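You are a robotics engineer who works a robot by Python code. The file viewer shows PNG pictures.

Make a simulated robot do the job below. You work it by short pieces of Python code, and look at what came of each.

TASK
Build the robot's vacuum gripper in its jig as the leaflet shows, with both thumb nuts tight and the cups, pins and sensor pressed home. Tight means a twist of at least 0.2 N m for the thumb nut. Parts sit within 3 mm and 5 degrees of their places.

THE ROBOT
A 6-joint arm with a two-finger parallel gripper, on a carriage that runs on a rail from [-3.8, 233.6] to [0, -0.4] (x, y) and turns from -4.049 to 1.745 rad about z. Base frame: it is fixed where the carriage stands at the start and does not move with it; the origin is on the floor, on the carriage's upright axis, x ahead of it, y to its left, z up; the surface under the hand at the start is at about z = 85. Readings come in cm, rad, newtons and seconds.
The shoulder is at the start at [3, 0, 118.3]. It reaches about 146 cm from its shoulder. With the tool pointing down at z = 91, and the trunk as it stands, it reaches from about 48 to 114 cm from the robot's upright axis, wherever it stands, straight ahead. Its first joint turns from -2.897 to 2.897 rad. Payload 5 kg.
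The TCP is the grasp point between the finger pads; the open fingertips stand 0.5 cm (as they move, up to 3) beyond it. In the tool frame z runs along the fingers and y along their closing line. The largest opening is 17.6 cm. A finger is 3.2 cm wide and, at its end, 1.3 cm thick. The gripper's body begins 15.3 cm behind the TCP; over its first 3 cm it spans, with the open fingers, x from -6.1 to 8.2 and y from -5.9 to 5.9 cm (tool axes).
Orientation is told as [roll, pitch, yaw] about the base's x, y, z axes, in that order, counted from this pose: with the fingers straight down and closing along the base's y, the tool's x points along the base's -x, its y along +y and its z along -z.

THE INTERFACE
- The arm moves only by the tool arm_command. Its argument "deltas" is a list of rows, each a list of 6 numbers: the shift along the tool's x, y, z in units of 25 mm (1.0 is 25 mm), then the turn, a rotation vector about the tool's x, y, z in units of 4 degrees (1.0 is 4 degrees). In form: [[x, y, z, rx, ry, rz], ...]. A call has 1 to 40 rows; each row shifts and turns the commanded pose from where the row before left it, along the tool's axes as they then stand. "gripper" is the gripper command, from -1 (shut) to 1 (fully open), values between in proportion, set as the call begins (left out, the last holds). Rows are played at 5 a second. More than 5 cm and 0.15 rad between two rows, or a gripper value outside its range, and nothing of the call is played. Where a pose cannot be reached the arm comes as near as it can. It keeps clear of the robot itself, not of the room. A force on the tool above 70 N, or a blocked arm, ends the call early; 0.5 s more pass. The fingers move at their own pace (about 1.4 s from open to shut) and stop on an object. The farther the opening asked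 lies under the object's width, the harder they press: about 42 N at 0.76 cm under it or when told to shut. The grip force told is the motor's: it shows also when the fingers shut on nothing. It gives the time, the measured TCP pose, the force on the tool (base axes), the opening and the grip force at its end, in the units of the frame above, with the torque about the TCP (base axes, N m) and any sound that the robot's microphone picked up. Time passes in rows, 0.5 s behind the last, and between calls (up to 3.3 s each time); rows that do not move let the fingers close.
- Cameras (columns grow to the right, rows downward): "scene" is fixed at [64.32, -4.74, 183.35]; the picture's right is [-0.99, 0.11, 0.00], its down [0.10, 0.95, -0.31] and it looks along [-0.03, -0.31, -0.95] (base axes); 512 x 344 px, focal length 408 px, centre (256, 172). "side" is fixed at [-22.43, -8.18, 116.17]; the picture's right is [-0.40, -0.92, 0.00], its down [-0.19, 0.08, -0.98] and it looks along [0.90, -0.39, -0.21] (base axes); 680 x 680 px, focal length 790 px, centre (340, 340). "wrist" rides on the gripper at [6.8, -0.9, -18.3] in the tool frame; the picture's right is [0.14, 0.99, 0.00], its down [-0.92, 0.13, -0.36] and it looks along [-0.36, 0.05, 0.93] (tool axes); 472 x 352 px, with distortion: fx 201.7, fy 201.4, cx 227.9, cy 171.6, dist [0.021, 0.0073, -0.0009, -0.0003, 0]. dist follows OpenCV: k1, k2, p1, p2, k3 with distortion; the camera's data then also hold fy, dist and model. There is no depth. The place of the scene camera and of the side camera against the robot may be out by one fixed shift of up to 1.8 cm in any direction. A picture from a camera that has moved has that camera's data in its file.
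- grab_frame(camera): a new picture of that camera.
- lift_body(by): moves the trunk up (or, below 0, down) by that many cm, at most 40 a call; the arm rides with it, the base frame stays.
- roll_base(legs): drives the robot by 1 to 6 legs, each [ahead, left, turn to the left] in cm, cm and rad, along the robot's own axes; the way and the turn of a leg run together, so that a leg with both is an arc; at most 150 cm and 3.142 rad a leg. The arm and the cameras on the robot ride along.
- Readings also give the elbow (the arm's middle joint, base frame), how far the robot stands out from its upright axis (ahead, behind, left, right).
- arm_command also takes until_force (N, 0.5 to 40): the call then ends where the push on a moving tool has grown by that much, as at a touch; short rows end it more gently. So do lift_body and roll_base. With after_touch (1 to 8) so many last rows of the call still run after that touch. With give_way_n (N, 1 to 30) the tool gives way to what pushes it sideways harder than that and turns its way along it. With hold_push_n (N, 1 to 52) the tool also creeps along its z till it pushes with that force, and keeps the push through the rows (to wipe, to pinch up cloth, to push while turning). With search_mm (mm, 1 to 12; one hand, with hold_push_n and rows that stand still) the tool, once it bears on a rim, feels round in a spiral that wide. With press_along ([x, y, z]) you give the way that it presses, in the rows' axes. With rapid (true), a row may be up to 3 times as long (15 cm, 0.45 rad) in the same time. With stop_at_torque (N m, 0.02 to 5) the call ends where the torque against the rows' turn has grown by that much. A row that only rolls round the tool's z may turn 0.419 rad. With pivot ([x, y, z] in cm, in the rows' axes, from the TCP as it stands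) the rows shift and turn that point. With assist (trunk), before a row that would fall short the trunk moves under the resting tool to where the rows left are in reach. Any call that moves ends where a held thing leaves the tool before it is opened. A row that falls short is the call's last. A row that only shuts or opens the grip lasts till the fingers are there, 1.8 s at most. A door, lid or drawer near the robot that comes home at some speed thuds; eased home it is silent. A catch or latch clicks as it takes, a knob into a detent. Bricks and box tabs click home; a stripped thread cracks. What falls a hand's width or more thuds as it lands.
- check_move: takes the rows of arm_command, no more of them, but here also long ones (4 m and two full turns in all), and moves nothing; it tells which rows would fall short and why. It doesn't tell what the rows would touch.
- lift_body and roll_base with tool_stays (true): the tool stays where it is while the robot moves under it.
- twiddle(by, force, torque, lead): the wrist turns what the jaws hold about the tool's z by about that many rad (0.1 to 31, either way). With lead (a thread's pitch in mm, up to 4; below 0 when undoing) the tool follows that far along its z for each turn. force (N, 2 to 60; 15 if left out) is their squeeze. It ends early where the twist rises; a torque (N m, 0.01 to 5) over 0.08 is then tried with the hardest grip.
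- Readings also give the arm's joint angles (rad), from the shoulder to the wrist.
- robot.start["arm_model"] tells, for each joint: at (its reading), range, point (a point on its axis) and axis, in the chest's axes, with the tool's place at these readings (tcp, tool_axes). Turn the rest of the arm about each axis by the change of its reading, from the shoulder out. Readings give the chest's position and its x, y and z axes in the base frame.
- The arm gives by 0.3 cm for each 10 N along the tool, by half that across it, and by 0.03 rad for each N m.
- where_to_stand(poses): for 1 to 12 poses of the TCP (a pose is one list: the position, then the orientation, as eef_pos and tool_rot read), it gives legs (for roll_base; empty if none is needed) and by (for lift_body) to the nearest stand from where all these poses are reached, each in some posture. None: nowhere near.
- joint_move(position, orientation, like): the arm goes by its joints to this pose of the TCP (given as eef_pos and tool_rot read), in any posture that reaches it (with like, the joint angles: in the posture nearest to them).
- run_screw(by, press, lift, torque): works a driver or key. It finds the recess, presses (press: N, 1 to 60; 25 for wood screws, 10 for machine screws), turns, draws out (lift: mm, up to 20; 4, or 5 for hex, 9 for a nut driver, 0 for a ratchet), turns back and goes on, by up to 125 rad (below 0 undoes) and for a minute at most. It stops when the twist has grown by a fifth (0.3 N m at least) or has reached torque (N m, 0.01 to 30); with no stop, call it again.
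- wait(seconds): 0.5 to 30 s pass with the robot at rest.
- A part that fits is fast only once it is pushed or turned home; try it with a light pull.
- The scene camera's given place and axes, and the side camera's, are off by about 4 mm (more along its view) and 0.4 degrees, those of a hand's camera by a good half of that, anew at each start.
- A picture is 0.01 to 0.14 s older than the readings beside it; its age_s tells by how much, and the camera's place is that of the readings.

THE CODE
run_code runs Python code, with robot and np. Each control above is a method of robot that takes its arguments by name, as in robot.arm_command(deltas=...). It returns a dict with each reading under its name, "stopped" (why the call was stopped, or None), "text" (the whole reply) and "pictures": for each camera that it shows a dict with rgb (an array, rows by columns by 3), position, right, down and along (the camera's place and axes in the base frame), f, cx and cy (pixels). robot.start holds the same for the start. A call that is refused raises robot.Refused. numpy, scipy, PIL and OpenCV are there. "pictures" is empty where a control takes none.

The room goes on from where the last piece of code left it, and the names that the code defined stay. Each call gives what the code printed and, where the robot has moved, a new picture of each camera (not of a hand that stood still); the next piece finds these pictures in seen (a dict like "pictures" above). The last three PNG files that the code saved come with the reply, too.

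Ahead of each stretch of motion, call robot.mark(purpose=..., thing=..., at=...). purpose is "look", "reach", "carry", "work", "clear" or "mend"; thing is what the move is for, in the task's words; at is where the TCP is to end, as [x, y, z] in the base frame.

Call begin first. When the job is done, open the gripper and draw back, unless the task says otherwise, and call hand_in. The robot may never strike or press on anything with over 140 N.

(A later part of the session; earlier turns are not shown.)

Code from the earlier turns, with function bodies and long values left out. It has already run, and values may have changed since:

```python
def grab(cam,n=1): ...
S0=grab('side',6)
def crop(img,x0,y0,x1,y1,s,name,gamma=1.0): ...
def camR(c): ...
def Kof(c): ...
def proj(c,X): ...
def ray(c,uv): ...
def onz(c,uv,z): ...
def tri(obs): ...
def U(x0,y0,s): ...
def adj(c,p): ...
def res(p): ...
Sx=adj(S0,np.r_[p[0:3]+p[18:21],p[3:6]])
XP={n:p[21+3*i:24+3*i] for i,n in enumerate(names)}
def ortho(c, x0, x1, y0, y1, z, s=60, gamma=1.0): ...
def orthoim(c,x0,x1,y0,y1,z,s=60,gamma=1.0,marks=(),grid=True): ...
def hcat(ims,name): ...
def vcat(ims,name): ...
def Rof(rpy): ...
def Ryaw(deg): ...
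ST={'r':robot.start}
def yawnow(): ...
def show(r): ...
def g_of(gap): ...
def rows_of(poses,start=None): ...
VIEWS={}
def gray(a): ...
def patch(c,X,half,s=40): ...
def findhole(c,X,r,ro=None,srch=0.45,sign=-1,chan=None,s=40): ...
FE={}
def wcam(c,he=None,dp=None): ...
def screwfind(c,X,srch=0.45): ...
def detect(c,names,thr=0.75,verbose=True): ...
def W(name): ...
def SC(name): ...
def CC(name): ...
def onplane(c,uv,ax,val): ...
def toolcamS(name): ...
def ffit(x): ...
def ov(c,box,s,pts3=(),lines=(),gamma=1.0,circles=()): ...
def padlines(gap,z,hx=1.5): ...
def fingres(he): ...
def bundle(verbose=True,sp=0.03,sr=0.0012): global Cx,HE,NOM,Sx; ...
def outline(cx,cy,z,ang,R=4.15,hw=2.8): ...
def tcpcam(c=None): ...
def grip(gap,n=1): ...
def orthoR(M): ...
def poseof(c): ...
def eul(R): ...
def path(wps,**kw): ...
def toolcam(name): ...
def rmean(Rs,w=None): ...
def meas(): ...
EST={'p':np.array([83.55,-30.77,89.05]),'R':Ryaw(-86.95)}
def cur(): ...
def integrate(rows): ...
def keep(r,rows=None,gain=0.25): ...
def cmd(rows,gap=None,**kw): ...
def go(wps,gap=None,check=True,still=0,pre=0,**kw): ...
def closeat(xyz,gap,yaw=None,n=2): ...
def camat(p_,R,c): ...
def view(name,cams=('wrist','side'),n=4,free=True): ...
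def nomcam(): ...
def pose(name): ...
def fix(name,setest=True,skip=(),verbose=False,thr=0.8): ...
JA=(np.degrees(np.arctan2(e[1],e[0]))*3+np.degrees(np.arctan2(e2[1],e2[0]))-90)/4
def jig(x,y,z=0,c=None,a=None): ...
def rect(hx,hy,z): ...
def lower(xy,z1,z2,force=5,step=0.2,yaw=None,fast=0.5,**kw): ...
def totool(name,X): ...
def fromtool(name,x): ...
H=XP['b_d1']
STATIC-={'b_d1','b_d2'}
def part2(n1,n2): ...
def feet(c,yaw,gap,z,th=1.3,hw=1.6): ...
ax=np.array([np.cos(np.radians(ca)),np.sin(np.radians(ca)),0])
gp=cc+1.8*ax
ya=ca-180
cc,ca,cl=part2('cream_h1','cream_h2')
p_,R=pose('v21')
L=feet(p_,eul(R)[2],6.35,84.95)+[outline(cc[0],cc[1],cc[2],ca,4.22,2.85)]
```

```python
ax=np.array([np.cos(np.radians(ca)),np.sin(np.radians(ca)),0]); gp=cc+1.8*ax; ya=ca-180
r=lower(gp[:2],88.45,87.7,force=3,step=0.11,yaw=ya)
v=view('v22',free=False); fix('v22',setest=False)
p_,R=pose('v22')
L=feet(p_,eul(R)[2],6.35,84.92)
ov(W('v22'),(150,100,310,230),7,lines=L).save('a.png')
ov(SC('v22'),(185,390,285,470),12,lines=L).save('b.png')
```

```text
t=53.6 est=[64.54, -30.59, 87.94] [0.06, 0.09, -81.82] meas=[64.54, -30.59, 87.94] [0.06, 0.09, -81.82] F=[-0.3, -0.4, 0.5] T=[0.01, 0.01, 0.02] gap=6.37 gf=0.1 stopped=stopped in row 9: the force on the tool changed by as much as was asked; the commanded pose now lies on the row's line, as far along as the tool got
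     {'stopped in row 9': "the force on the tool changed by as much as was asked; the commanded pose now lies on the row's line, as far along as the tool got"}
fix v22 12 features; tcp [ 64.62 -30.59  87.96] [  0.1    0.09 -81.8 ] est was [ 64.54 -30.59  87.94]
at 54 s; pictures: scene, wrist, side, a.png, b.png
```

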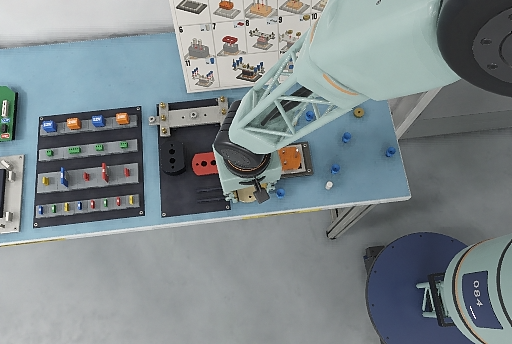

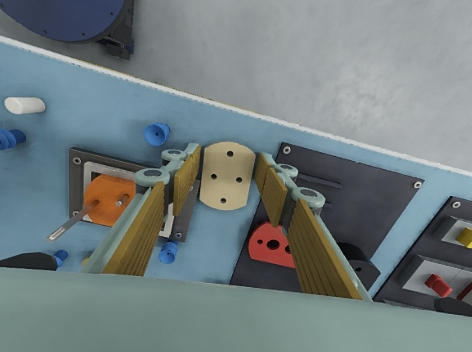

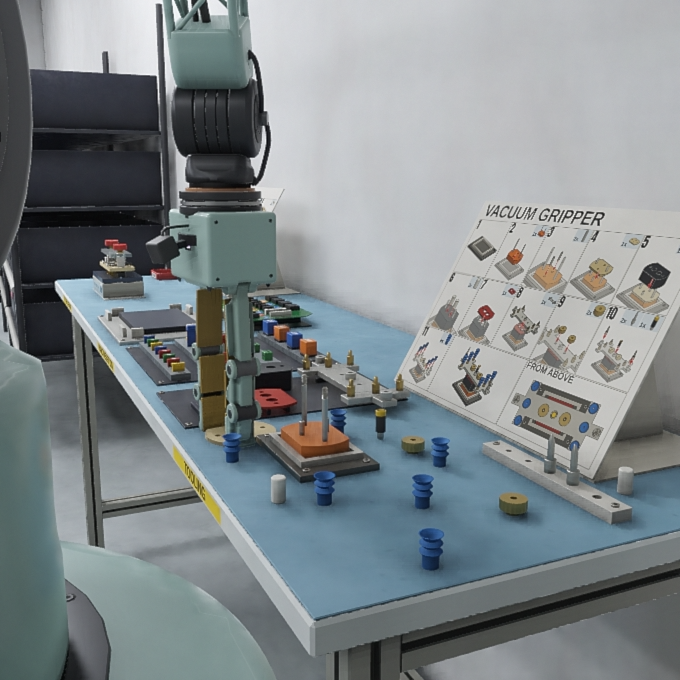

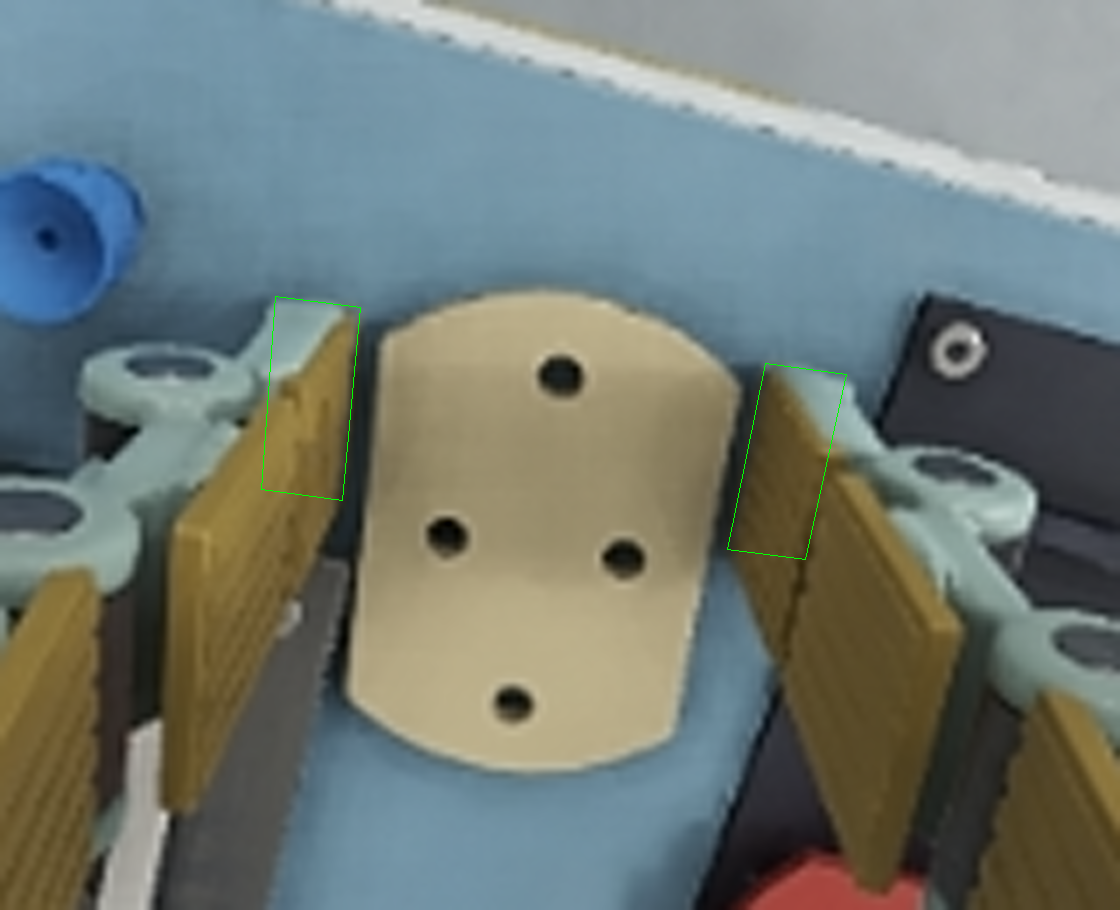

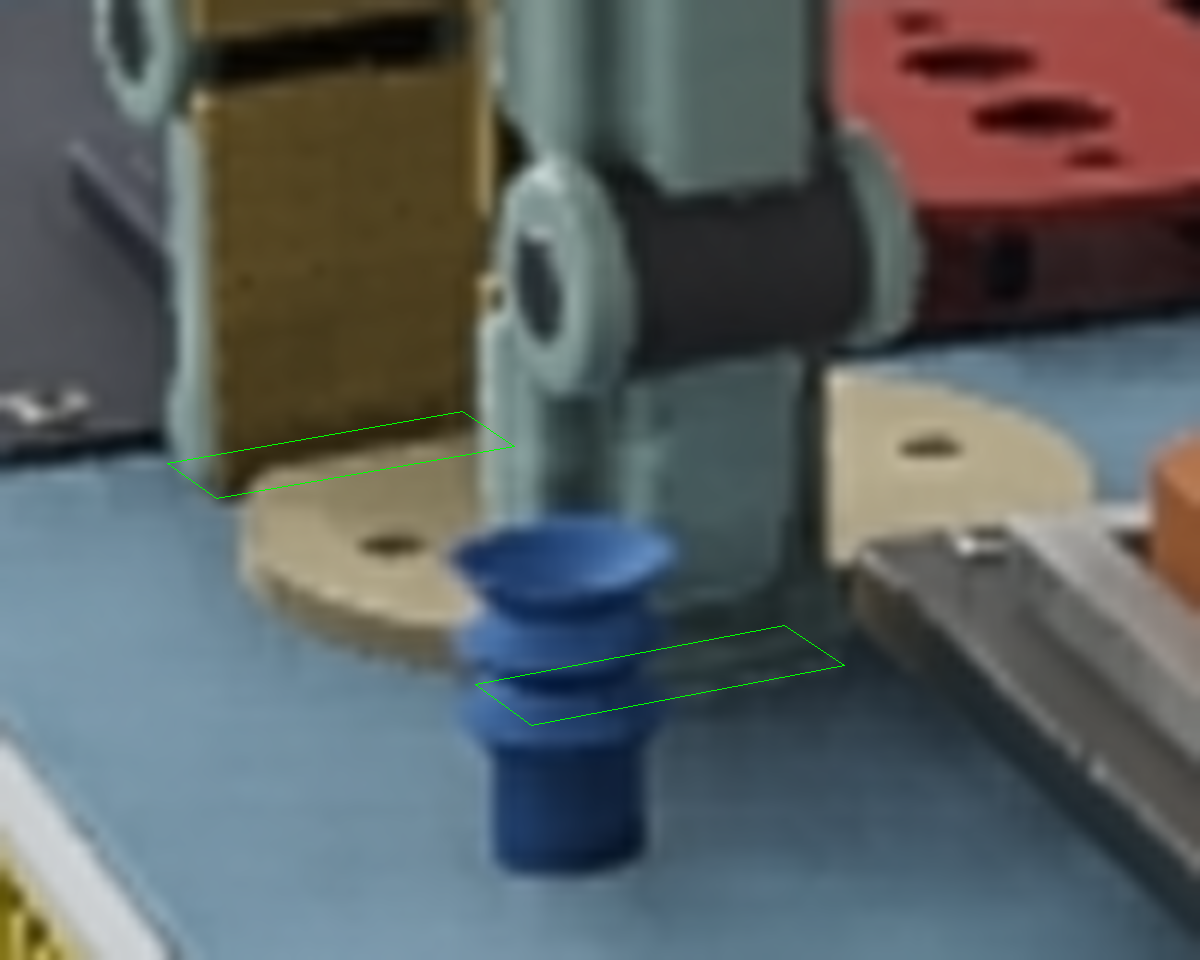

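```python
EST['p']=pose('v22')[0]
r=closeat([gp[0],gp[1],87.99],5.1,n=2)
v=view('v23'); 
STATIC-={'cream_h1','cream_h2','cream_d1','cream_d2'}
fix('v23')
p_,R=pose('v23'); c=W('v23')
hc=[totool('v23',findhole(c,XP[n],0.3,0.6)[0]) for n in('cream_h1','cream_h2','cream_d1','cream_d2')]; print(np.round(hc,2))
assert ST['r']['finger_gap']>5.3
BC=(XP['b_d1']+XP['b_d2'])/2; BA=part2('b_d2','b_d1')[1]-90; print(BC,BA,JA)
off=np.mean(hc,0); tgt=BC-Ryaw(JA)@off
robot.mark(purpose='carry',thing='cream spacer plate onto the studs',at=[tgt[0],tgt[1],90.3])
r=go([(p_[0],p_[1],98.0,ya+3),(tgt[0],tgt[1],98.0,JA),(tgt[0],tgt[1],96.6,JA)],v=14,blend=2.2,w=38)
v=view('v24'); fix('v24')
p_,R=pose('v24'); c=W('v24')
hw=[findhole(c,fromtool('v24',x),0.3,0.6) for x in hc]; print([(None if h[0] is None else totool('v24',h[0]).round(2),round(h[2],2)) for h in hw])
S1,S2=jig(2.885,0,93.16,BC),jig(-2.885,0,93.16,BC)
cir=[(S1,0.25),(S2,0.25)]
ov(W('v24'),(170,120,290,230),9,circles=cir).save('a.png')
ov(SC('v24'),(255,350,385,450),10,circles=cir+[(fromtool('v24',x),0.3) for x in hc]).save('b.png')
```

```text
t=54.7 est=[64.62, -30.68, 88.0] [0.04, 0.09, -81.81] meas=[64.47, -30.81, 88.03] [-0.03, 0.08, -81.8] F=[-2.0, 0.4, 2.8] T=[-0.01, 0.0, 0.01] gap=5.6 gf=24.1 stopped=None
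     {'mean force': [0.18, 0.4, 2.95]}
fix v23 8 features; tcp [ 64.61 -30.69  87.99] [ 5.000e-02  9.000e-02 -8.179e+01] est was [ 64.62 -30.68  88.  ]
[[-4.74  0.    2.73]
 [ 1.04 -0.02  2.76]
 [-1.84  1.43  2.75]
 [-1.86 -1.46  2.74]]
[ 55.18665818 -37.92005907  87.29413889] 0.6855012290717752 0.8293016094331271
t=58.6 est=[53.35, -37.9, 96.6] [0.01, 0.1, 0.76] meas=[53.38, -37.8, 96.6] [0.03, 0.38, 0.54] F=[-0.3, 1.1, -0.4] T=[-0.02, -0.01, 0.03] gap=5.6 gf=24.3 stopped=None
fix v24 11 features; tcp [ 53.38 -37.79  96.59] [0.05 0.27 0.52] est was [ 53.35 -37.9   96.6 ]
[(array([-4.85, -0.01,  2.73]), 0.79), (array([ 0.97, -0.02,  2.76]), 0.71), (array([-1.98,  1.48,  2.75]), 0.71), (array([-1.98, -1.45,  2.74]), 0.81)]
at 59 s; pictures: scene, wrist, side, a.png, b.png
```

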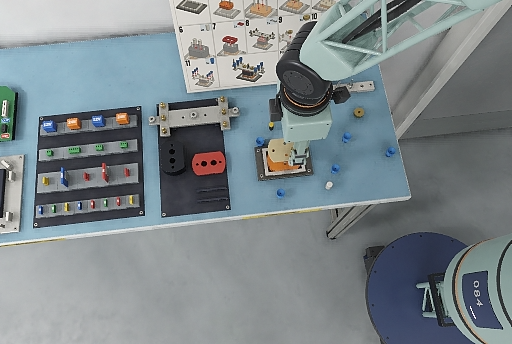

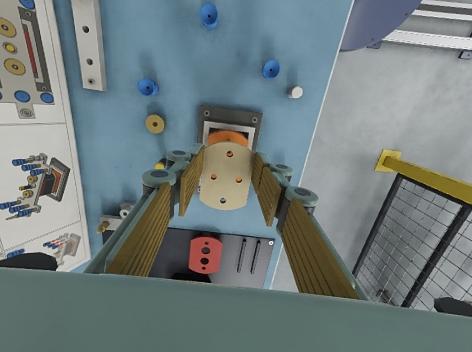

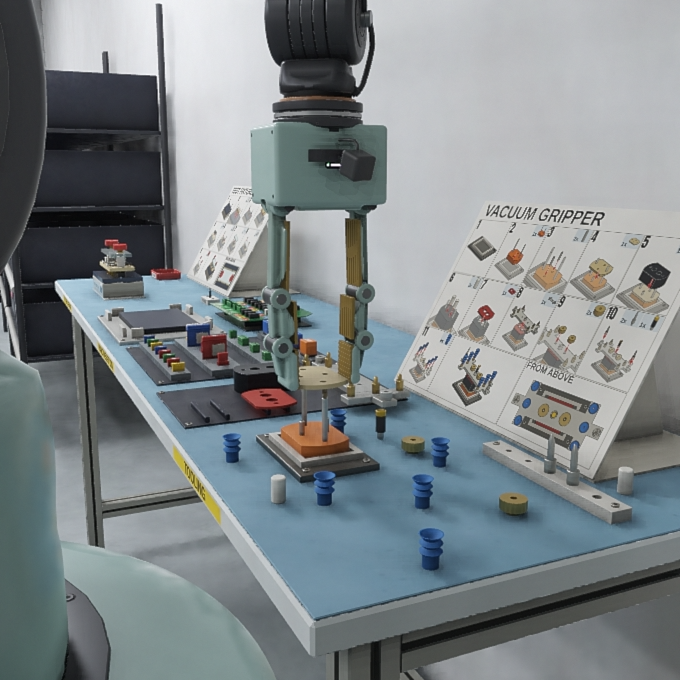

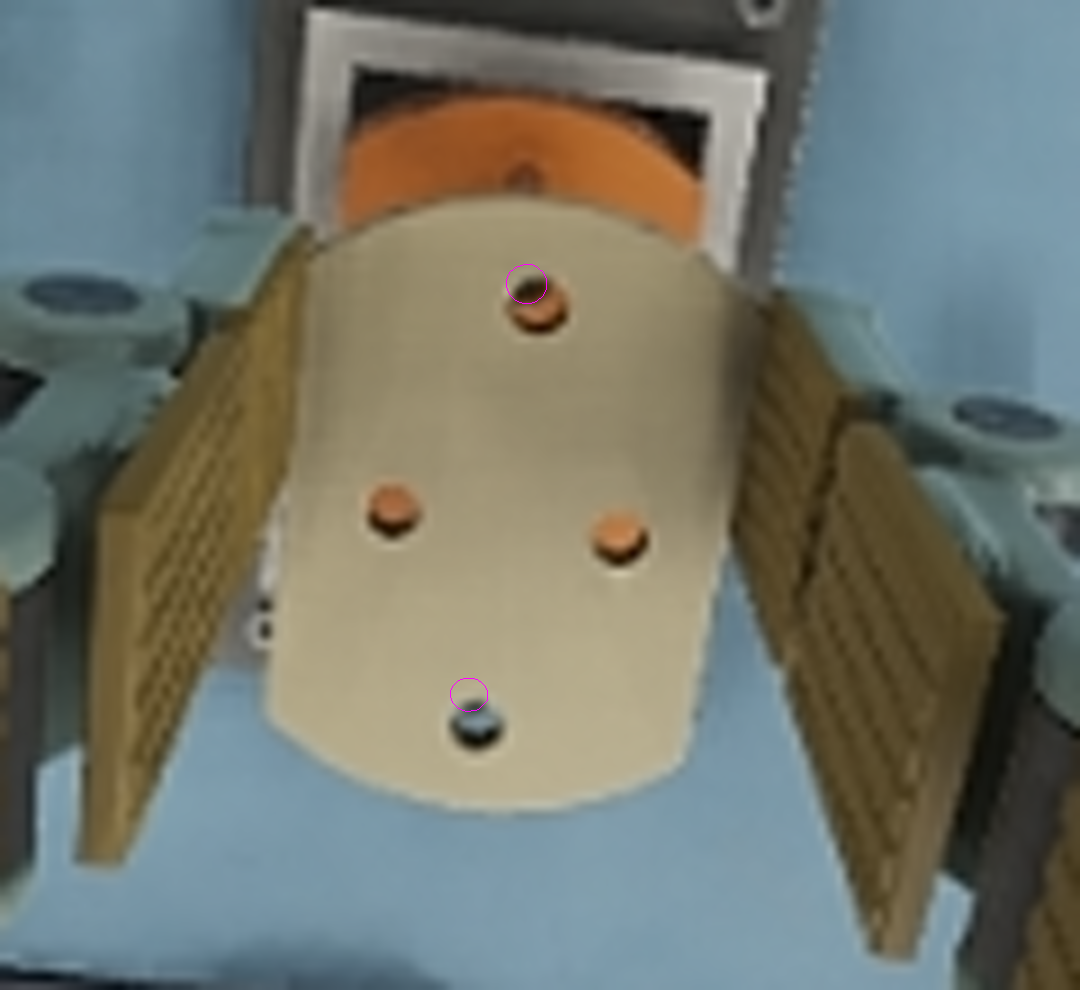

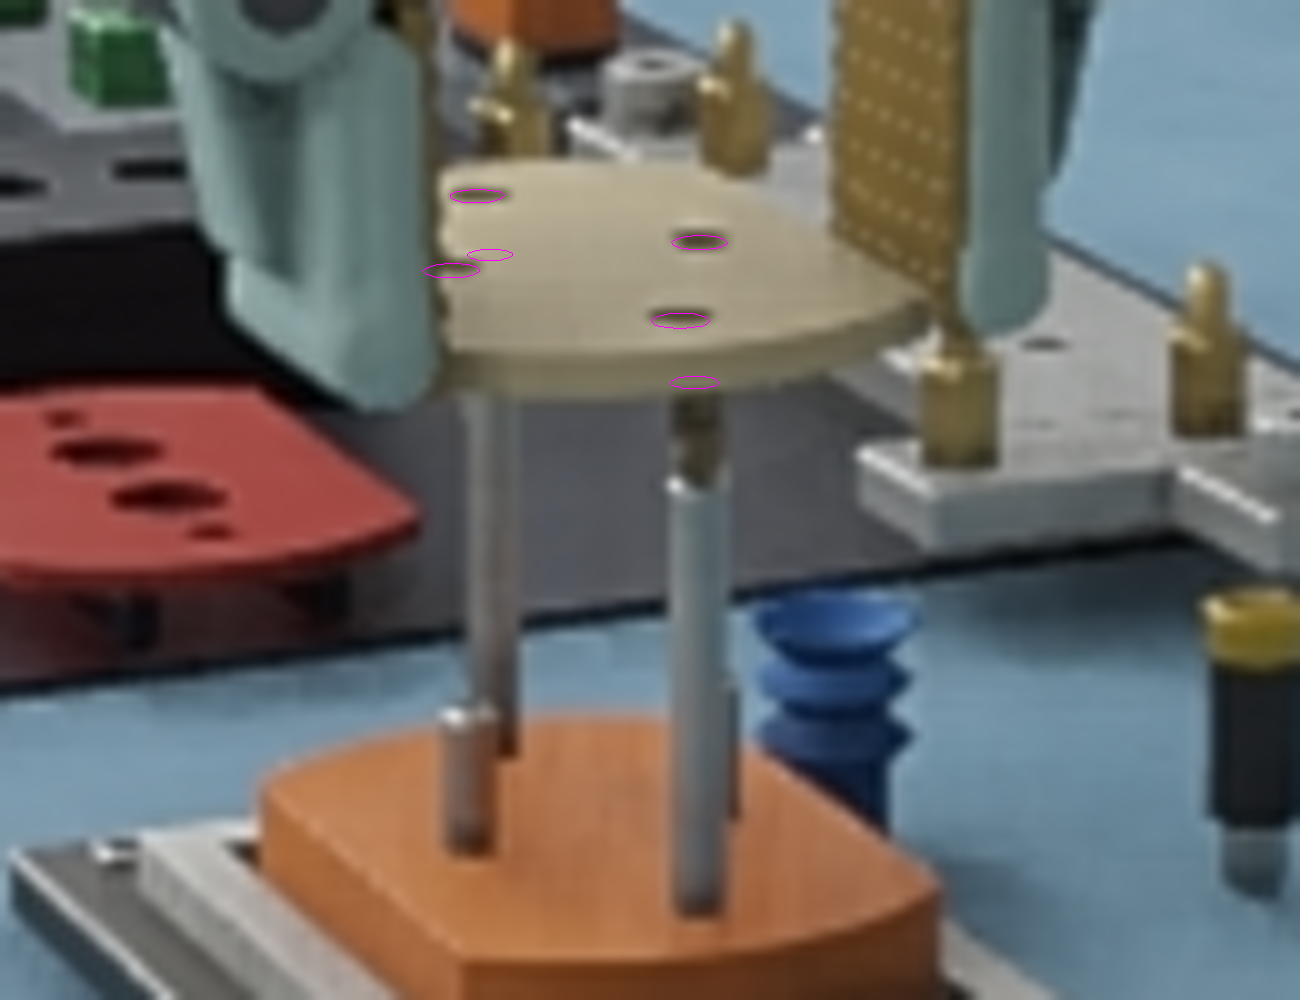

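```python
def slide(xy,zs,yaw,force=5,gap=None,**kw):
    """zs: list of (z, step): straight down through these, after shifting to xy in the first rows"""
    p_,R=cur(); Q=Ryaw(yaw); poses=[]; z=p_[2]; first=True
    for z2,st in zs:
        m=max(1,int(np.ceil((z-z2)/st-1e-6)))
        for k in range(1,m+1):
            poses.append((np.array([xy[0],xy[1],z+(z2-z)*k/m]),Q))
        z=z2
    return cmd(rows_of(poses),gap,until_force=force,**kw)
BC[1]-=0.015
tgt=BC-Ryaw(0.78)@off; print(tgt)
r=slide(tgt[:2],[(96.45,0.08),(95.6,0.14),(92.4,0.45),(91.7,0.18),(90.7,0.35),(90.1,0.15)],0.78,force=5,gap=4.85)
v=view('v25',free=False); fix('v25',setest=False)
ov(W('v25'),(170,120,290,230),7).save('a.png')
ov(SC('v25'),(255,370,385,480),9,circles=[(fromtool('v25',x),0.3) for x in hc]).save('b.png')
```

```text
[ 53.33503563 -37.94909386  90.03846705]
t=64.5 est=[53.38, -38.05, 90.55] [-0.04, -0.17, 1.01] meas=[53.38, -38.05, 90.55] [-0.05, -0.18, 1.01] F=[0.4, 0.7, 0.6] T=[0.02, 0.02, -0.03] gap=5.6 gf=40.2 stopped=stopped in row 27: the force on the tool changed by as much as was asked; the commanded pose now lies on the row's line, as far along as the tool got
     {'stopped in row 27': "the force on the tool changed by as much as was asked; the commanded pose now lies on the row's line, as far along as the tool got"}
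fix v25 10 features; tcp [ 53.3  -38.06  90.57] [-0.06 -0.16  0.96] est was [ 53.38 -38.05  90.55]
at 64 s; pictures: scene, wrist, side, a.png, b.png
```

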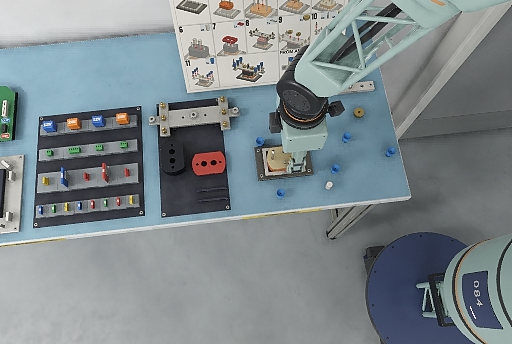

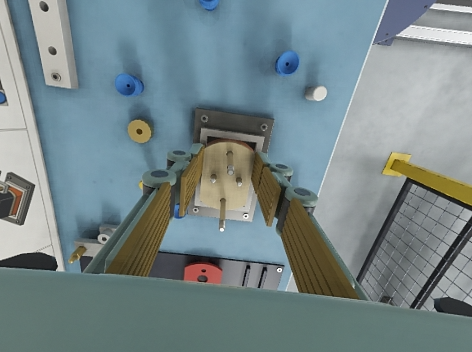

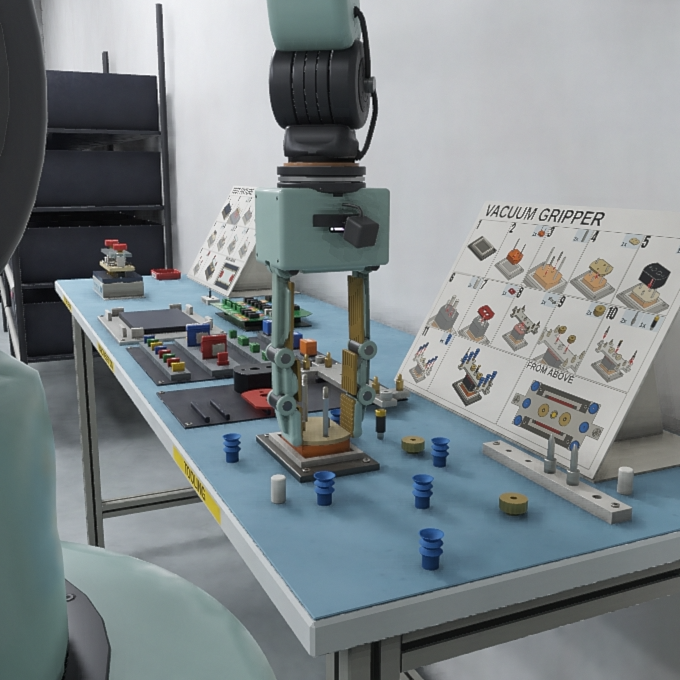

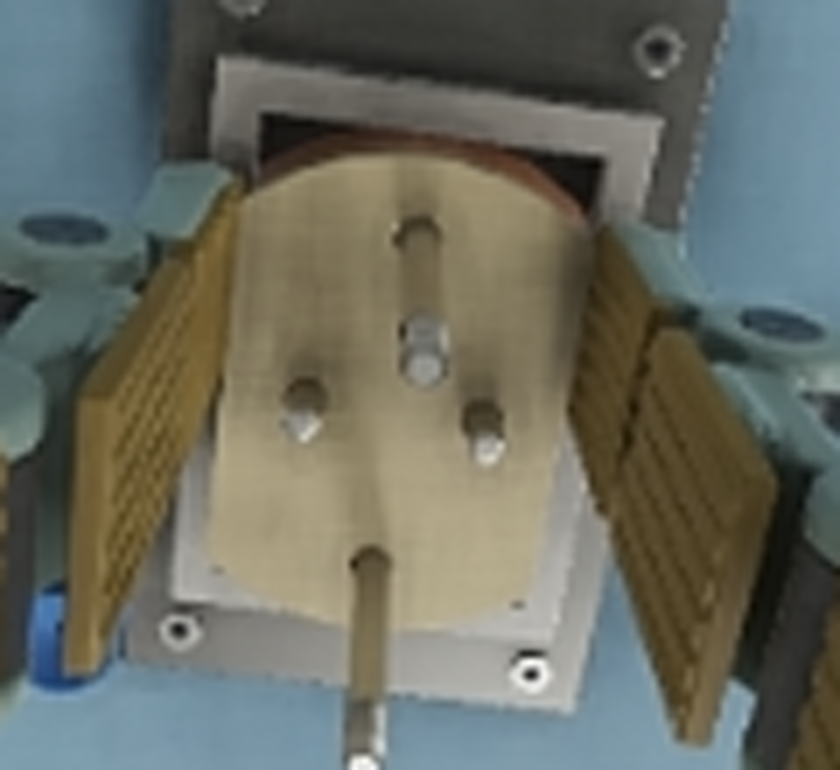

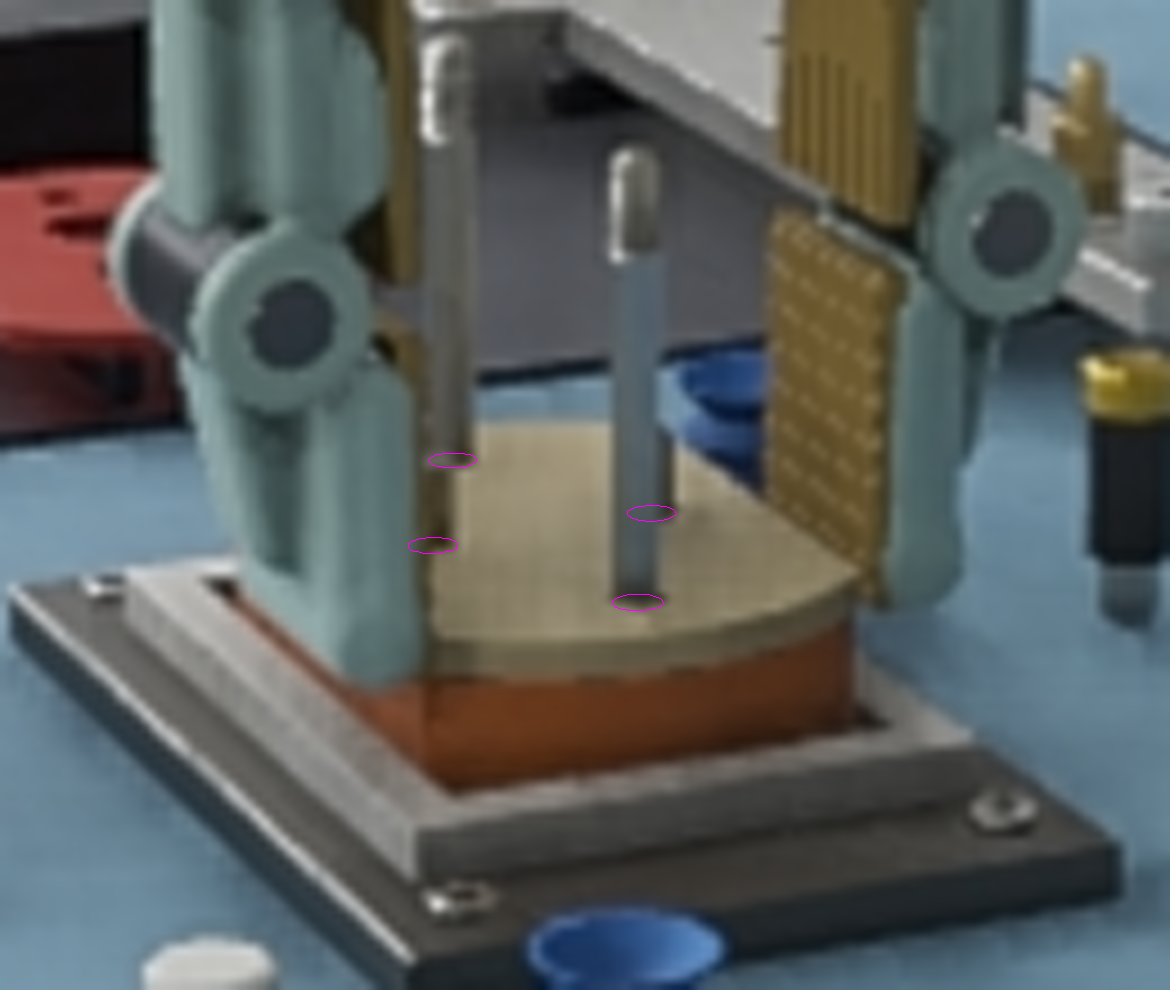

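```python
EST['p']=pose('v25')[0]; EST['R']=rmean([EST['R'],Ryaw(0.8)])
p_,R=cur()
robot.mark(purpose='clear',thing='cream spacer plate',at=[p_[0],p_[1],97.0])
bc_,ba,bl=part2('blk_h1','blk_h2'); print(bc_,ba,bl,part2('blk_b1','blk_b2'))
r=go([(p_[0],p_[1]+0.08,97.0,0.8)],gap=6.5,pre=1,v=14)
ya=ba-180
robot.mark(purpose='reach',thing='black block',at=[bc_[0],bc_[1],89.6])
r=go([(bc_[0],bc_[1],97.0,ya+4),(bc_[0],bc_[1],92.0,ya)],v=18,blend=3.5,w=38)
v=view('v26',('wrist','side')); fix('v26',verbose=True)
bc_,ba,bl=part2('blk_h1','blk_h2'); print(bc_,ba,bl,part2('blk_b1','blk_b2'))
p_,R=pose('v26')
L=feet(p_,eul(R)[2],6.5,bc_[2])+[outline(bc_[0],bc_[1],bc_[2],ba,4.22,2.85)]
ov(W('v26'),(150,90,310,230),7,lines=L,gamma=0.7).save('a.png')
ov(SC('v26'),(215,330,385,480),7,lines=L+[outline(BC[0],BC[1],87.62,JA,4.22,2.85)]).save('b.png')
```

```text
[ 82.68049337 -40.99438898  88.09158862] 90.91375875177725 5.805653579183987 (array([ 82.67934381, -41.00223823,  88.0708304 ]), np.float64(90.83499050997136), np.float64(2.403425652850137))
t=66.5 est=[53.28, -37.95, 96.97] [-0.01, -0.04, 0.83] meas=[53.23, -37.86, 96.86] [-0.05, -0.15, 0.92] F=[0.2, 0.5, 0.1] T=[-0.01, 0.01, -0.01] gap=6.52 gf=0.1 stopped=None
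t=70.2 est=[82.66, -41.0, 91.97] [-0.07, 0.07, -89.1] meas=[82.61, -41.02, 91.89] [-0.27, 0.26, -89.13] F=[-0.4, 0.2, -0.4] T=[-0.08, 0.01, -0.01] gap=6.52 gf=0.1 stopped=None
rms 0.55 fing 0.92 HE [-0.133  -0.1025 -0.0632  0.0018  0.0004 -0.001 ] +- [0.0253 0.0238 0.0426 0.0008 0.0008 0.0009]
DP {'v25': [-0.0753, 0.0007, 0.0261, -0.0003, 0.0002, -0.0009], 'v26': [-0.0028, 0.021, 0.0186, 0.0006, 0.0008, -0.0001]}
fix v26 14 features; tcp [ 82.61 -40.98  91.95] [ -0.21   0.2  -89.12] est was [ 82.66 -41.    91.97]
[ 82.68215578 -40.99854404  88.0858385 ] 90.81609929740891 5.803265298452604 (array([ 82.6804472 , -41.00738212,  88.06613157]), np.float64(90.74872849409594), np.float64(2.4085425927857735))
at 70 s; pictures: scene, wrist, side, a.png, b.png
```

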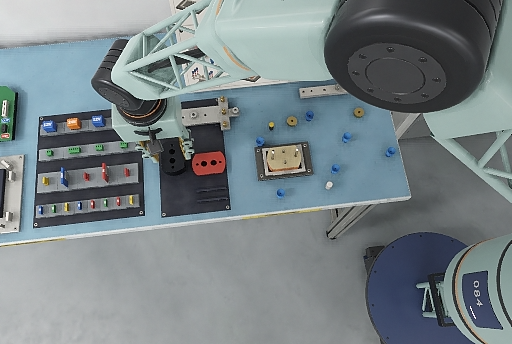

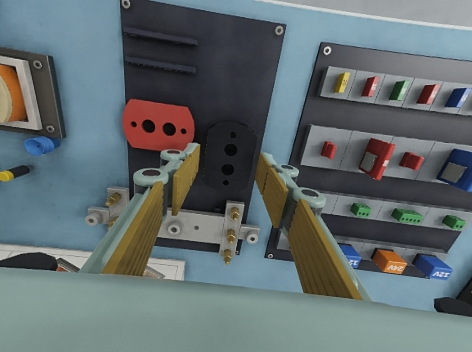

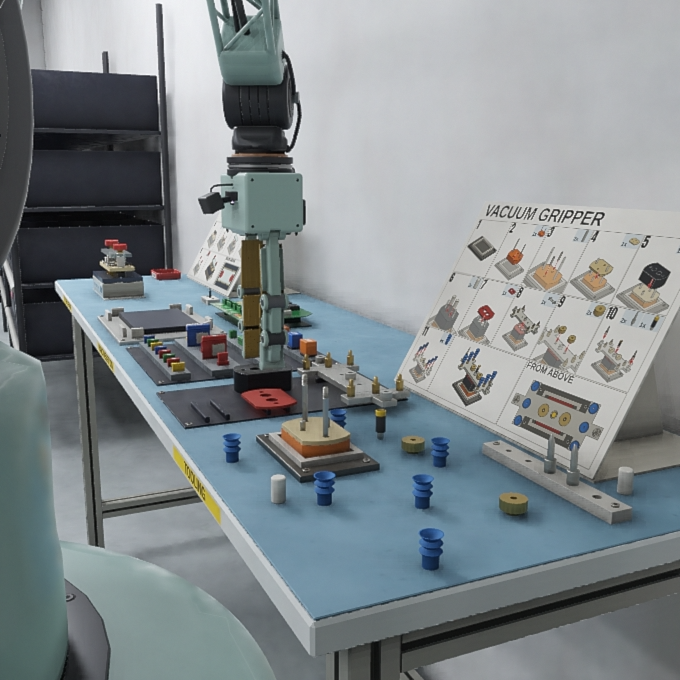

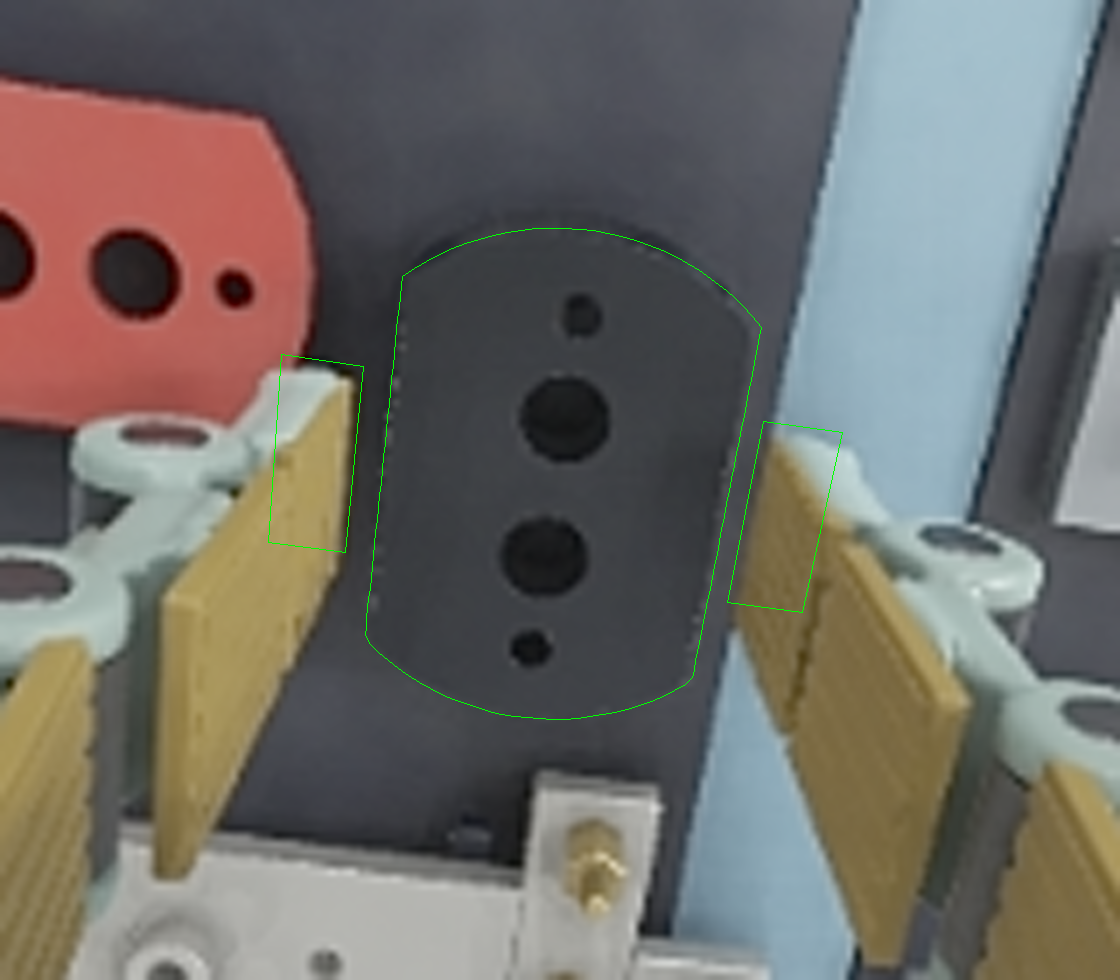

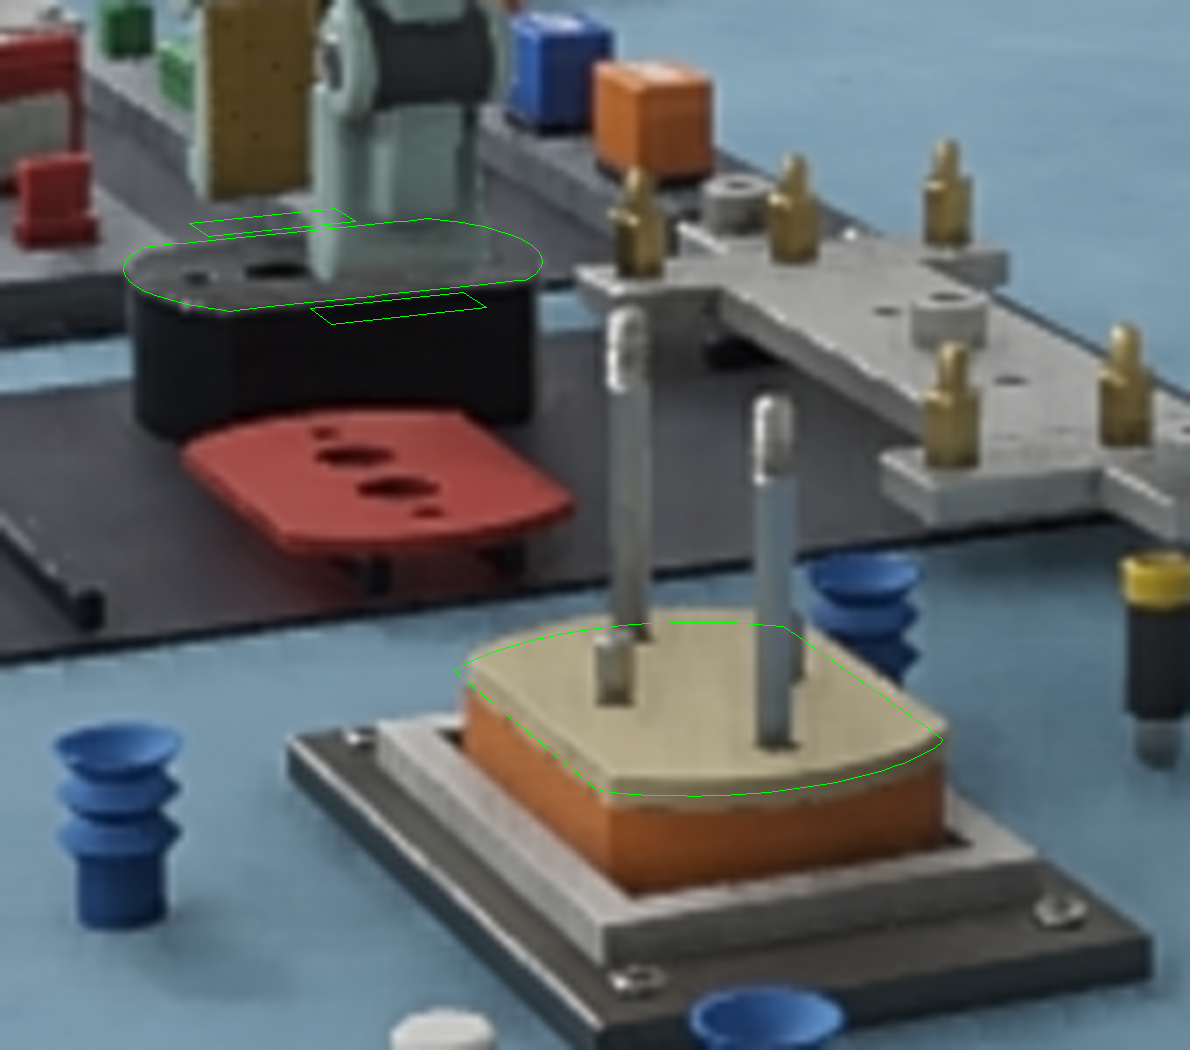

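```python
L=[outline(BC[0],BC[1]-0.03,87.29,JA,4.22,2.85)]
ims=[ov(SC(n),(275,412,360,462),16,lines=L) for n in('v21','v26')]
vcat(ims,'a.png')
for n,u_ in[('v21',320),('v26',320),('v25',320)]:
    print(n,[ (int(v_),VIEWS[n]['side']['rgb'][v_,u_-2:u_+3].mean(0).round().astype(int).tolist()) for v_ in range(436,452)])
print('v24',[ (int(v_),VIEWS['v24']['side']['rgb'][v_,312:317].mean(0).round().astype(int).tolist()) for v_ in range(382,393)])
print('S0',[ (int(v_),S0['rgb'][v_,213:216].mean(0).round().astype(int).tolist()) for v_ in range(435,448)])
print(proj(Sx,[[52,-38,87.29],[52,-38,88.29]]))
```

```text
v21 [(436, [160, 114, 87]), (437, [160, 112, 84]), (438, [159, 110, 81]), (439, [158, 108, 78]), (440, [158, 107, 76]), (441, [162, 108, 75]), (442, [167, 110, 75]), (443, [169, 111, 75]), (444, [173, 116, 80]), (445, [164, 110, 76]), (446, [108, 58, 28]), (447, [96, 50, 22]), (448, [98, 53, 26]), (449, [98, 53, 26]), (450, [97, 53, 26]), (451, [94, 51, 25])]
v26 [(436, [165, 155, 128]), (437, [170, 160, 131]), (438, [173, 162, 134]), (439, [178, 167, 138]), (440, [179, 170, 142]), (441, [120, 112, 86]), (442, [100, 93, 70]), (443, [100, 92, 70]), (444, [105, 91, 70]), (445, [94, 68, 45]), (446, [96, 58, 33]), (447, [100, 56, 29]), (448, [100, 54, 27]), (449, [99, 54, 27]), (450, [97, 53, 27]), (451, [92, 51, 25])]
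v25 [(436, [134, 126, 103]), (437, [139, 131, 106]), (438, [142, 133, 108]), (439, [146, 137, 112]), (440, [144, 136, 111]), (441, [110, 102, 79]), (442, [100, 92, 70]), (443, [99, 91, 70]), (444, [103, 89, 68]), (445, [91, 65, 43]), (446, [94, 56, 32]), (447, [98, 55, 28]), (448, [98, 53, 27]), (449, [98, 53, 27]), (450, [96, 52, 26]), (451, [92, 50, 25])]
v24 [(382, [161, 152, 130]), (383, [162, 153, 130]), (384, [163, 154, 131]), (385, [136, 129, 104]), (386, [119, 113, 87]), (387, [120, 114, 88]), (388, [121, 115, 93]), (389, [112, 109, 95]), (390, [84, 83, 79]), (391, [79, 81, 84]), (392, [79, 81, 86])]
S0 [(435, [168, 159, 131]), (436, [188, 179, 152]), (437, [193, 183, 155]), (438, [192, 183, 155]), (439, [194, 185, 159]), (440, [163, 156, 131]), (441, [112, 106, 83]), (442, [102, 98, 80]), (443, [98, 102, 93]), (444, [108, 124, 128]), (445, [117, 141, 154]), (446, [114, 142, 160]), (447, [114, 144, 162])]
[[325.57196695 442.07406958]
 [325.56609807 433.06112168]]
at 70 s; pictures: a.png
```

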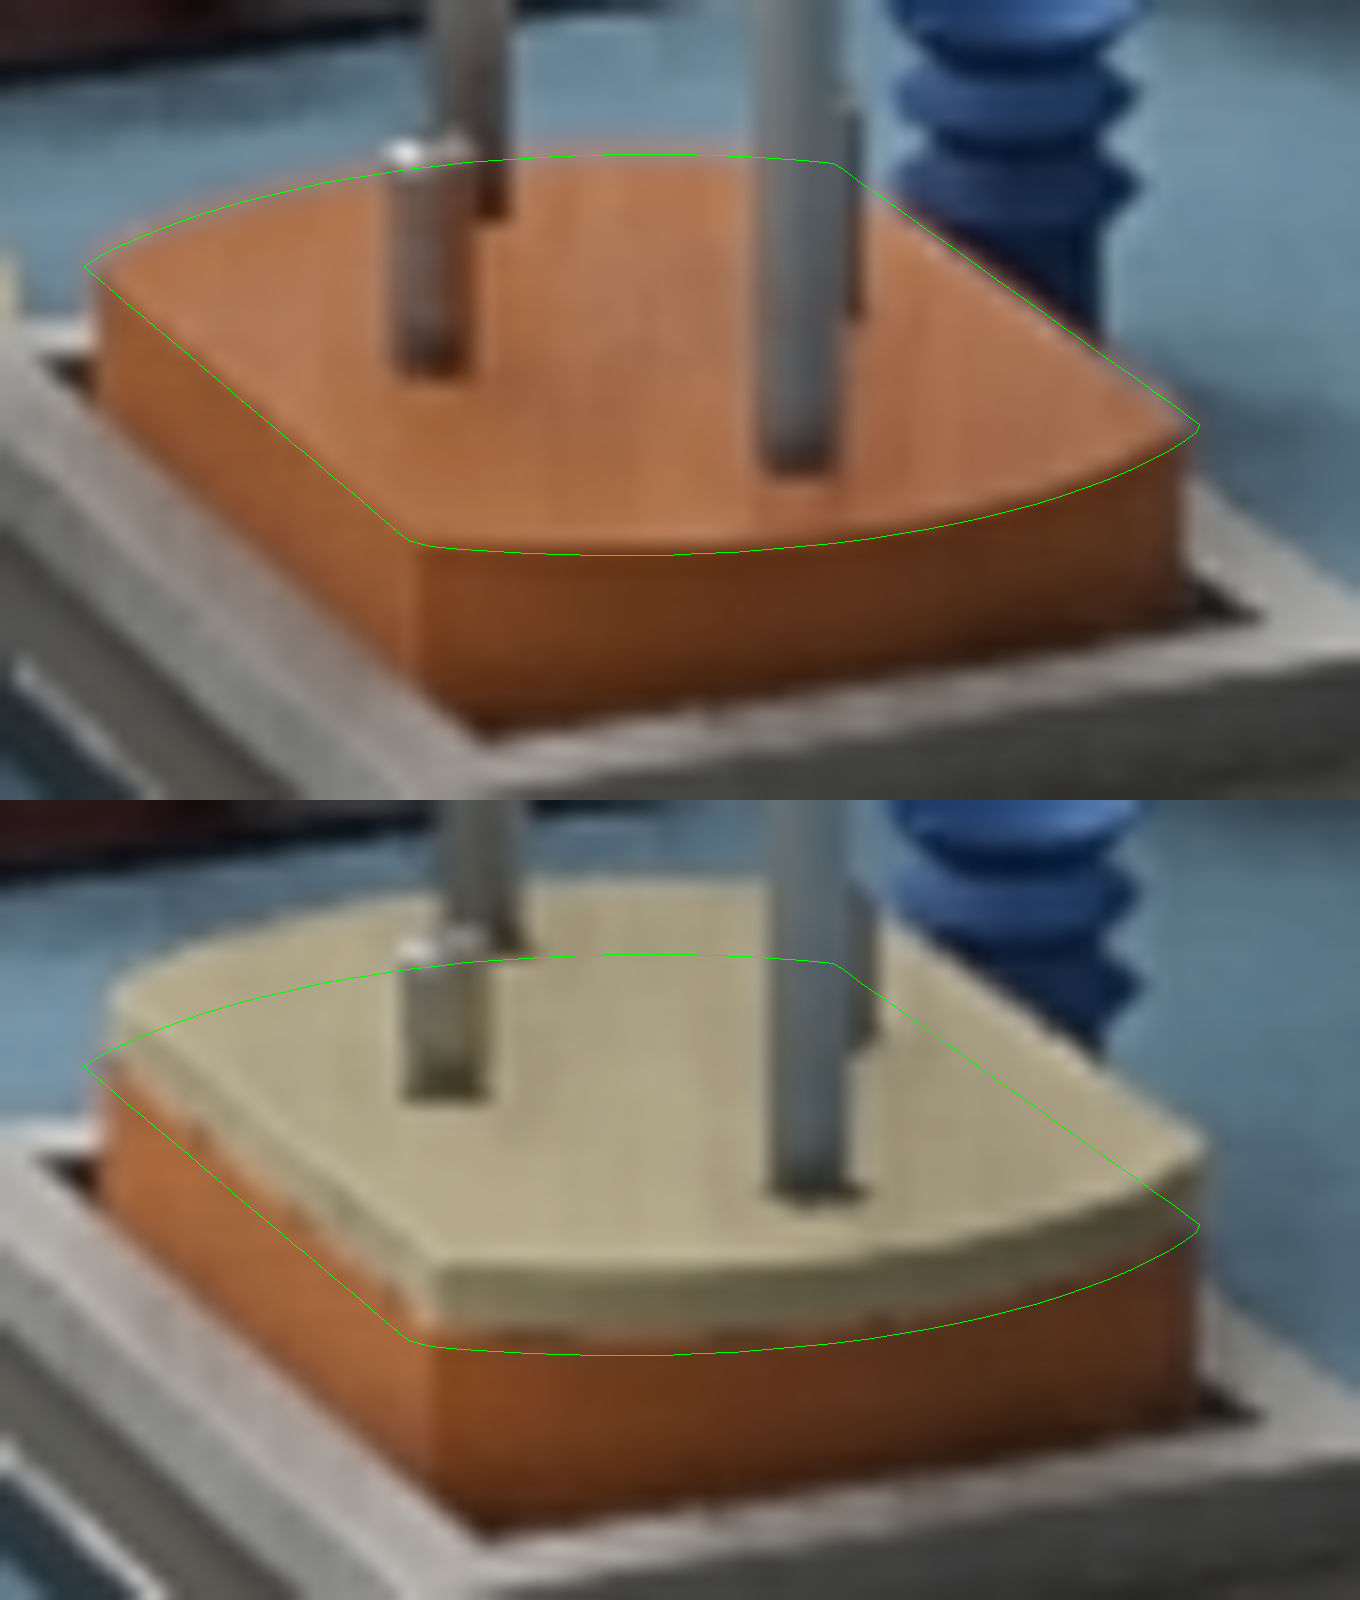

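```python
ya=ba-180
r=go([(bc_[0],bc_[1],89.65,ya)],v=7)
r=closeat([bc_[0],bc_[1],None],4.85,n=2)
v=view('v27'); STATIC-={'blk_h1','blk_h2','blk_b1','blk_b2'}
fix('v27')
c=W('v27')
hk=[totool('v27',findhole(c,XP[n],*FE[n])[0]) for n in('blk_h1','blk_h2','blk_b1','blk_b2')]; print(np.round(hk,2))
assert ST['r']['finger_gap']>5.3
off=np.mean(hk,0); p_,R=cur()
BC=np.array([55.19,-38.03,87.35]); tgt=BC-Ryaw(JA)@off
robot.mark(purpose='carry',thing='black block onto the studs',at=[tgt[0],tgt[1],92.4])
r=go([(p_[0],p_[1],99.8,ya+3),(tgt[0],tgt[1],99.8,JA),(tgt[0],tgt[1],98.35,JA)],v=17,blend=3.0,w=38)
v=view('v28'); fix('v28')
p_,R=pose('v28'); c=W('v28')
hw=[findhole(c,fromtool('v28',x),*FE[n]) for x,n in zip(hk,('blk_h1','blk_h2','blk_b1','blk_b2'))]; print([(None if h[0] is None else totool('v28',h[0]).round(2),round(h[2],2)) for h in hw])
S1,S2=jig(2.885,0,93.2,BC),jig(-2.885,0,93.2,BC)
cir=[(S1,0.25),(S2,0.25),(S1-[0,0,5.37],0.29),(S2-[0,0,5.37],0.29)]
ctr=fromtool('v28',off)
L=[outline(BC[0],BC[1],87.83,JA,4.22,2.85),outline(ctr[0],ctr[1],ctr[2],eul(R)[2],4.22,2.85),outline(ctr[0],ctr[1],ctr[2]-3.0,eul(R)[2],4.22,2.85)]
ov(W('v28'),(170,100,290,230),8,circles=cir,lines=L,gamma=0.8).save('a.png')
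ov(SC('v28'),(255,340,385,460),9,circles=cir,lines=L,gamma=0.8).save('b.png')
```

```text
t=71.7 est=[82.7, -41.01, 89.64] [-0.07, 0.05, -89.16] meas=[82.74, -41.05, 89.61] [-0.27, 0.2, -89.1] F=[0.5, 0.0, -0.8] T=[0.02, 0.01, -0.02] gap=6.52 gf=0.0 stopped=None
t=73.6 est=[82.7, -41.01, 89.62] [-0.11, -0.03, -89.13] meas=[82.77, -41.03, 89.58] [-0.22, -0.26, -89.04] F=[-0.2, 0.3, 0.3] T=[-0.01, -0.02, 0.03] gap=5.58 gf=41.3 stopped=None
     {'mean force': [0.04, -0.19, 0.04]}
fix v27 10 features; tcp [ 82.79 -41.03  89.6 ] [ -0.15  -0.19 -89.05] est was [ 82.7  -41.01  89.62]
[[-2.88 -0.03  1.53]
 [ 2.91  0.01  1.48]
 [-1.2  -0.    1.54]
 [ 1.21  0.01  1.51]]
t=77.8 est=[55.21, -38.05, 98.39] [-0.0, -0.02, 0.74] meas=[55.26, -38.12, 98.51] [-0.0, -0.08, 0.48] F=[0.3, -0.5, -1.9] T=[0.03, -0.03, 0.02] gap=5.58 gf=41.1 stopped=None
fix v28 11 features; tcp [ 55.29 -38.12  98.49] [-0.02 -0.11  0.58] est was [ 55.21 -38.05  98.39]
[(array([-2.9 , -0.03,  1.53]), 0.88), (array([2.52, 0.09, 1.48]), 0.32), (array([-1.22, -0.02,  1.54]), 0.98), (array([ 1.17, -0.01,  1.51]), 0.96)]
at 78 s; pictures: scene, wrist, side, a.png, b.png
```

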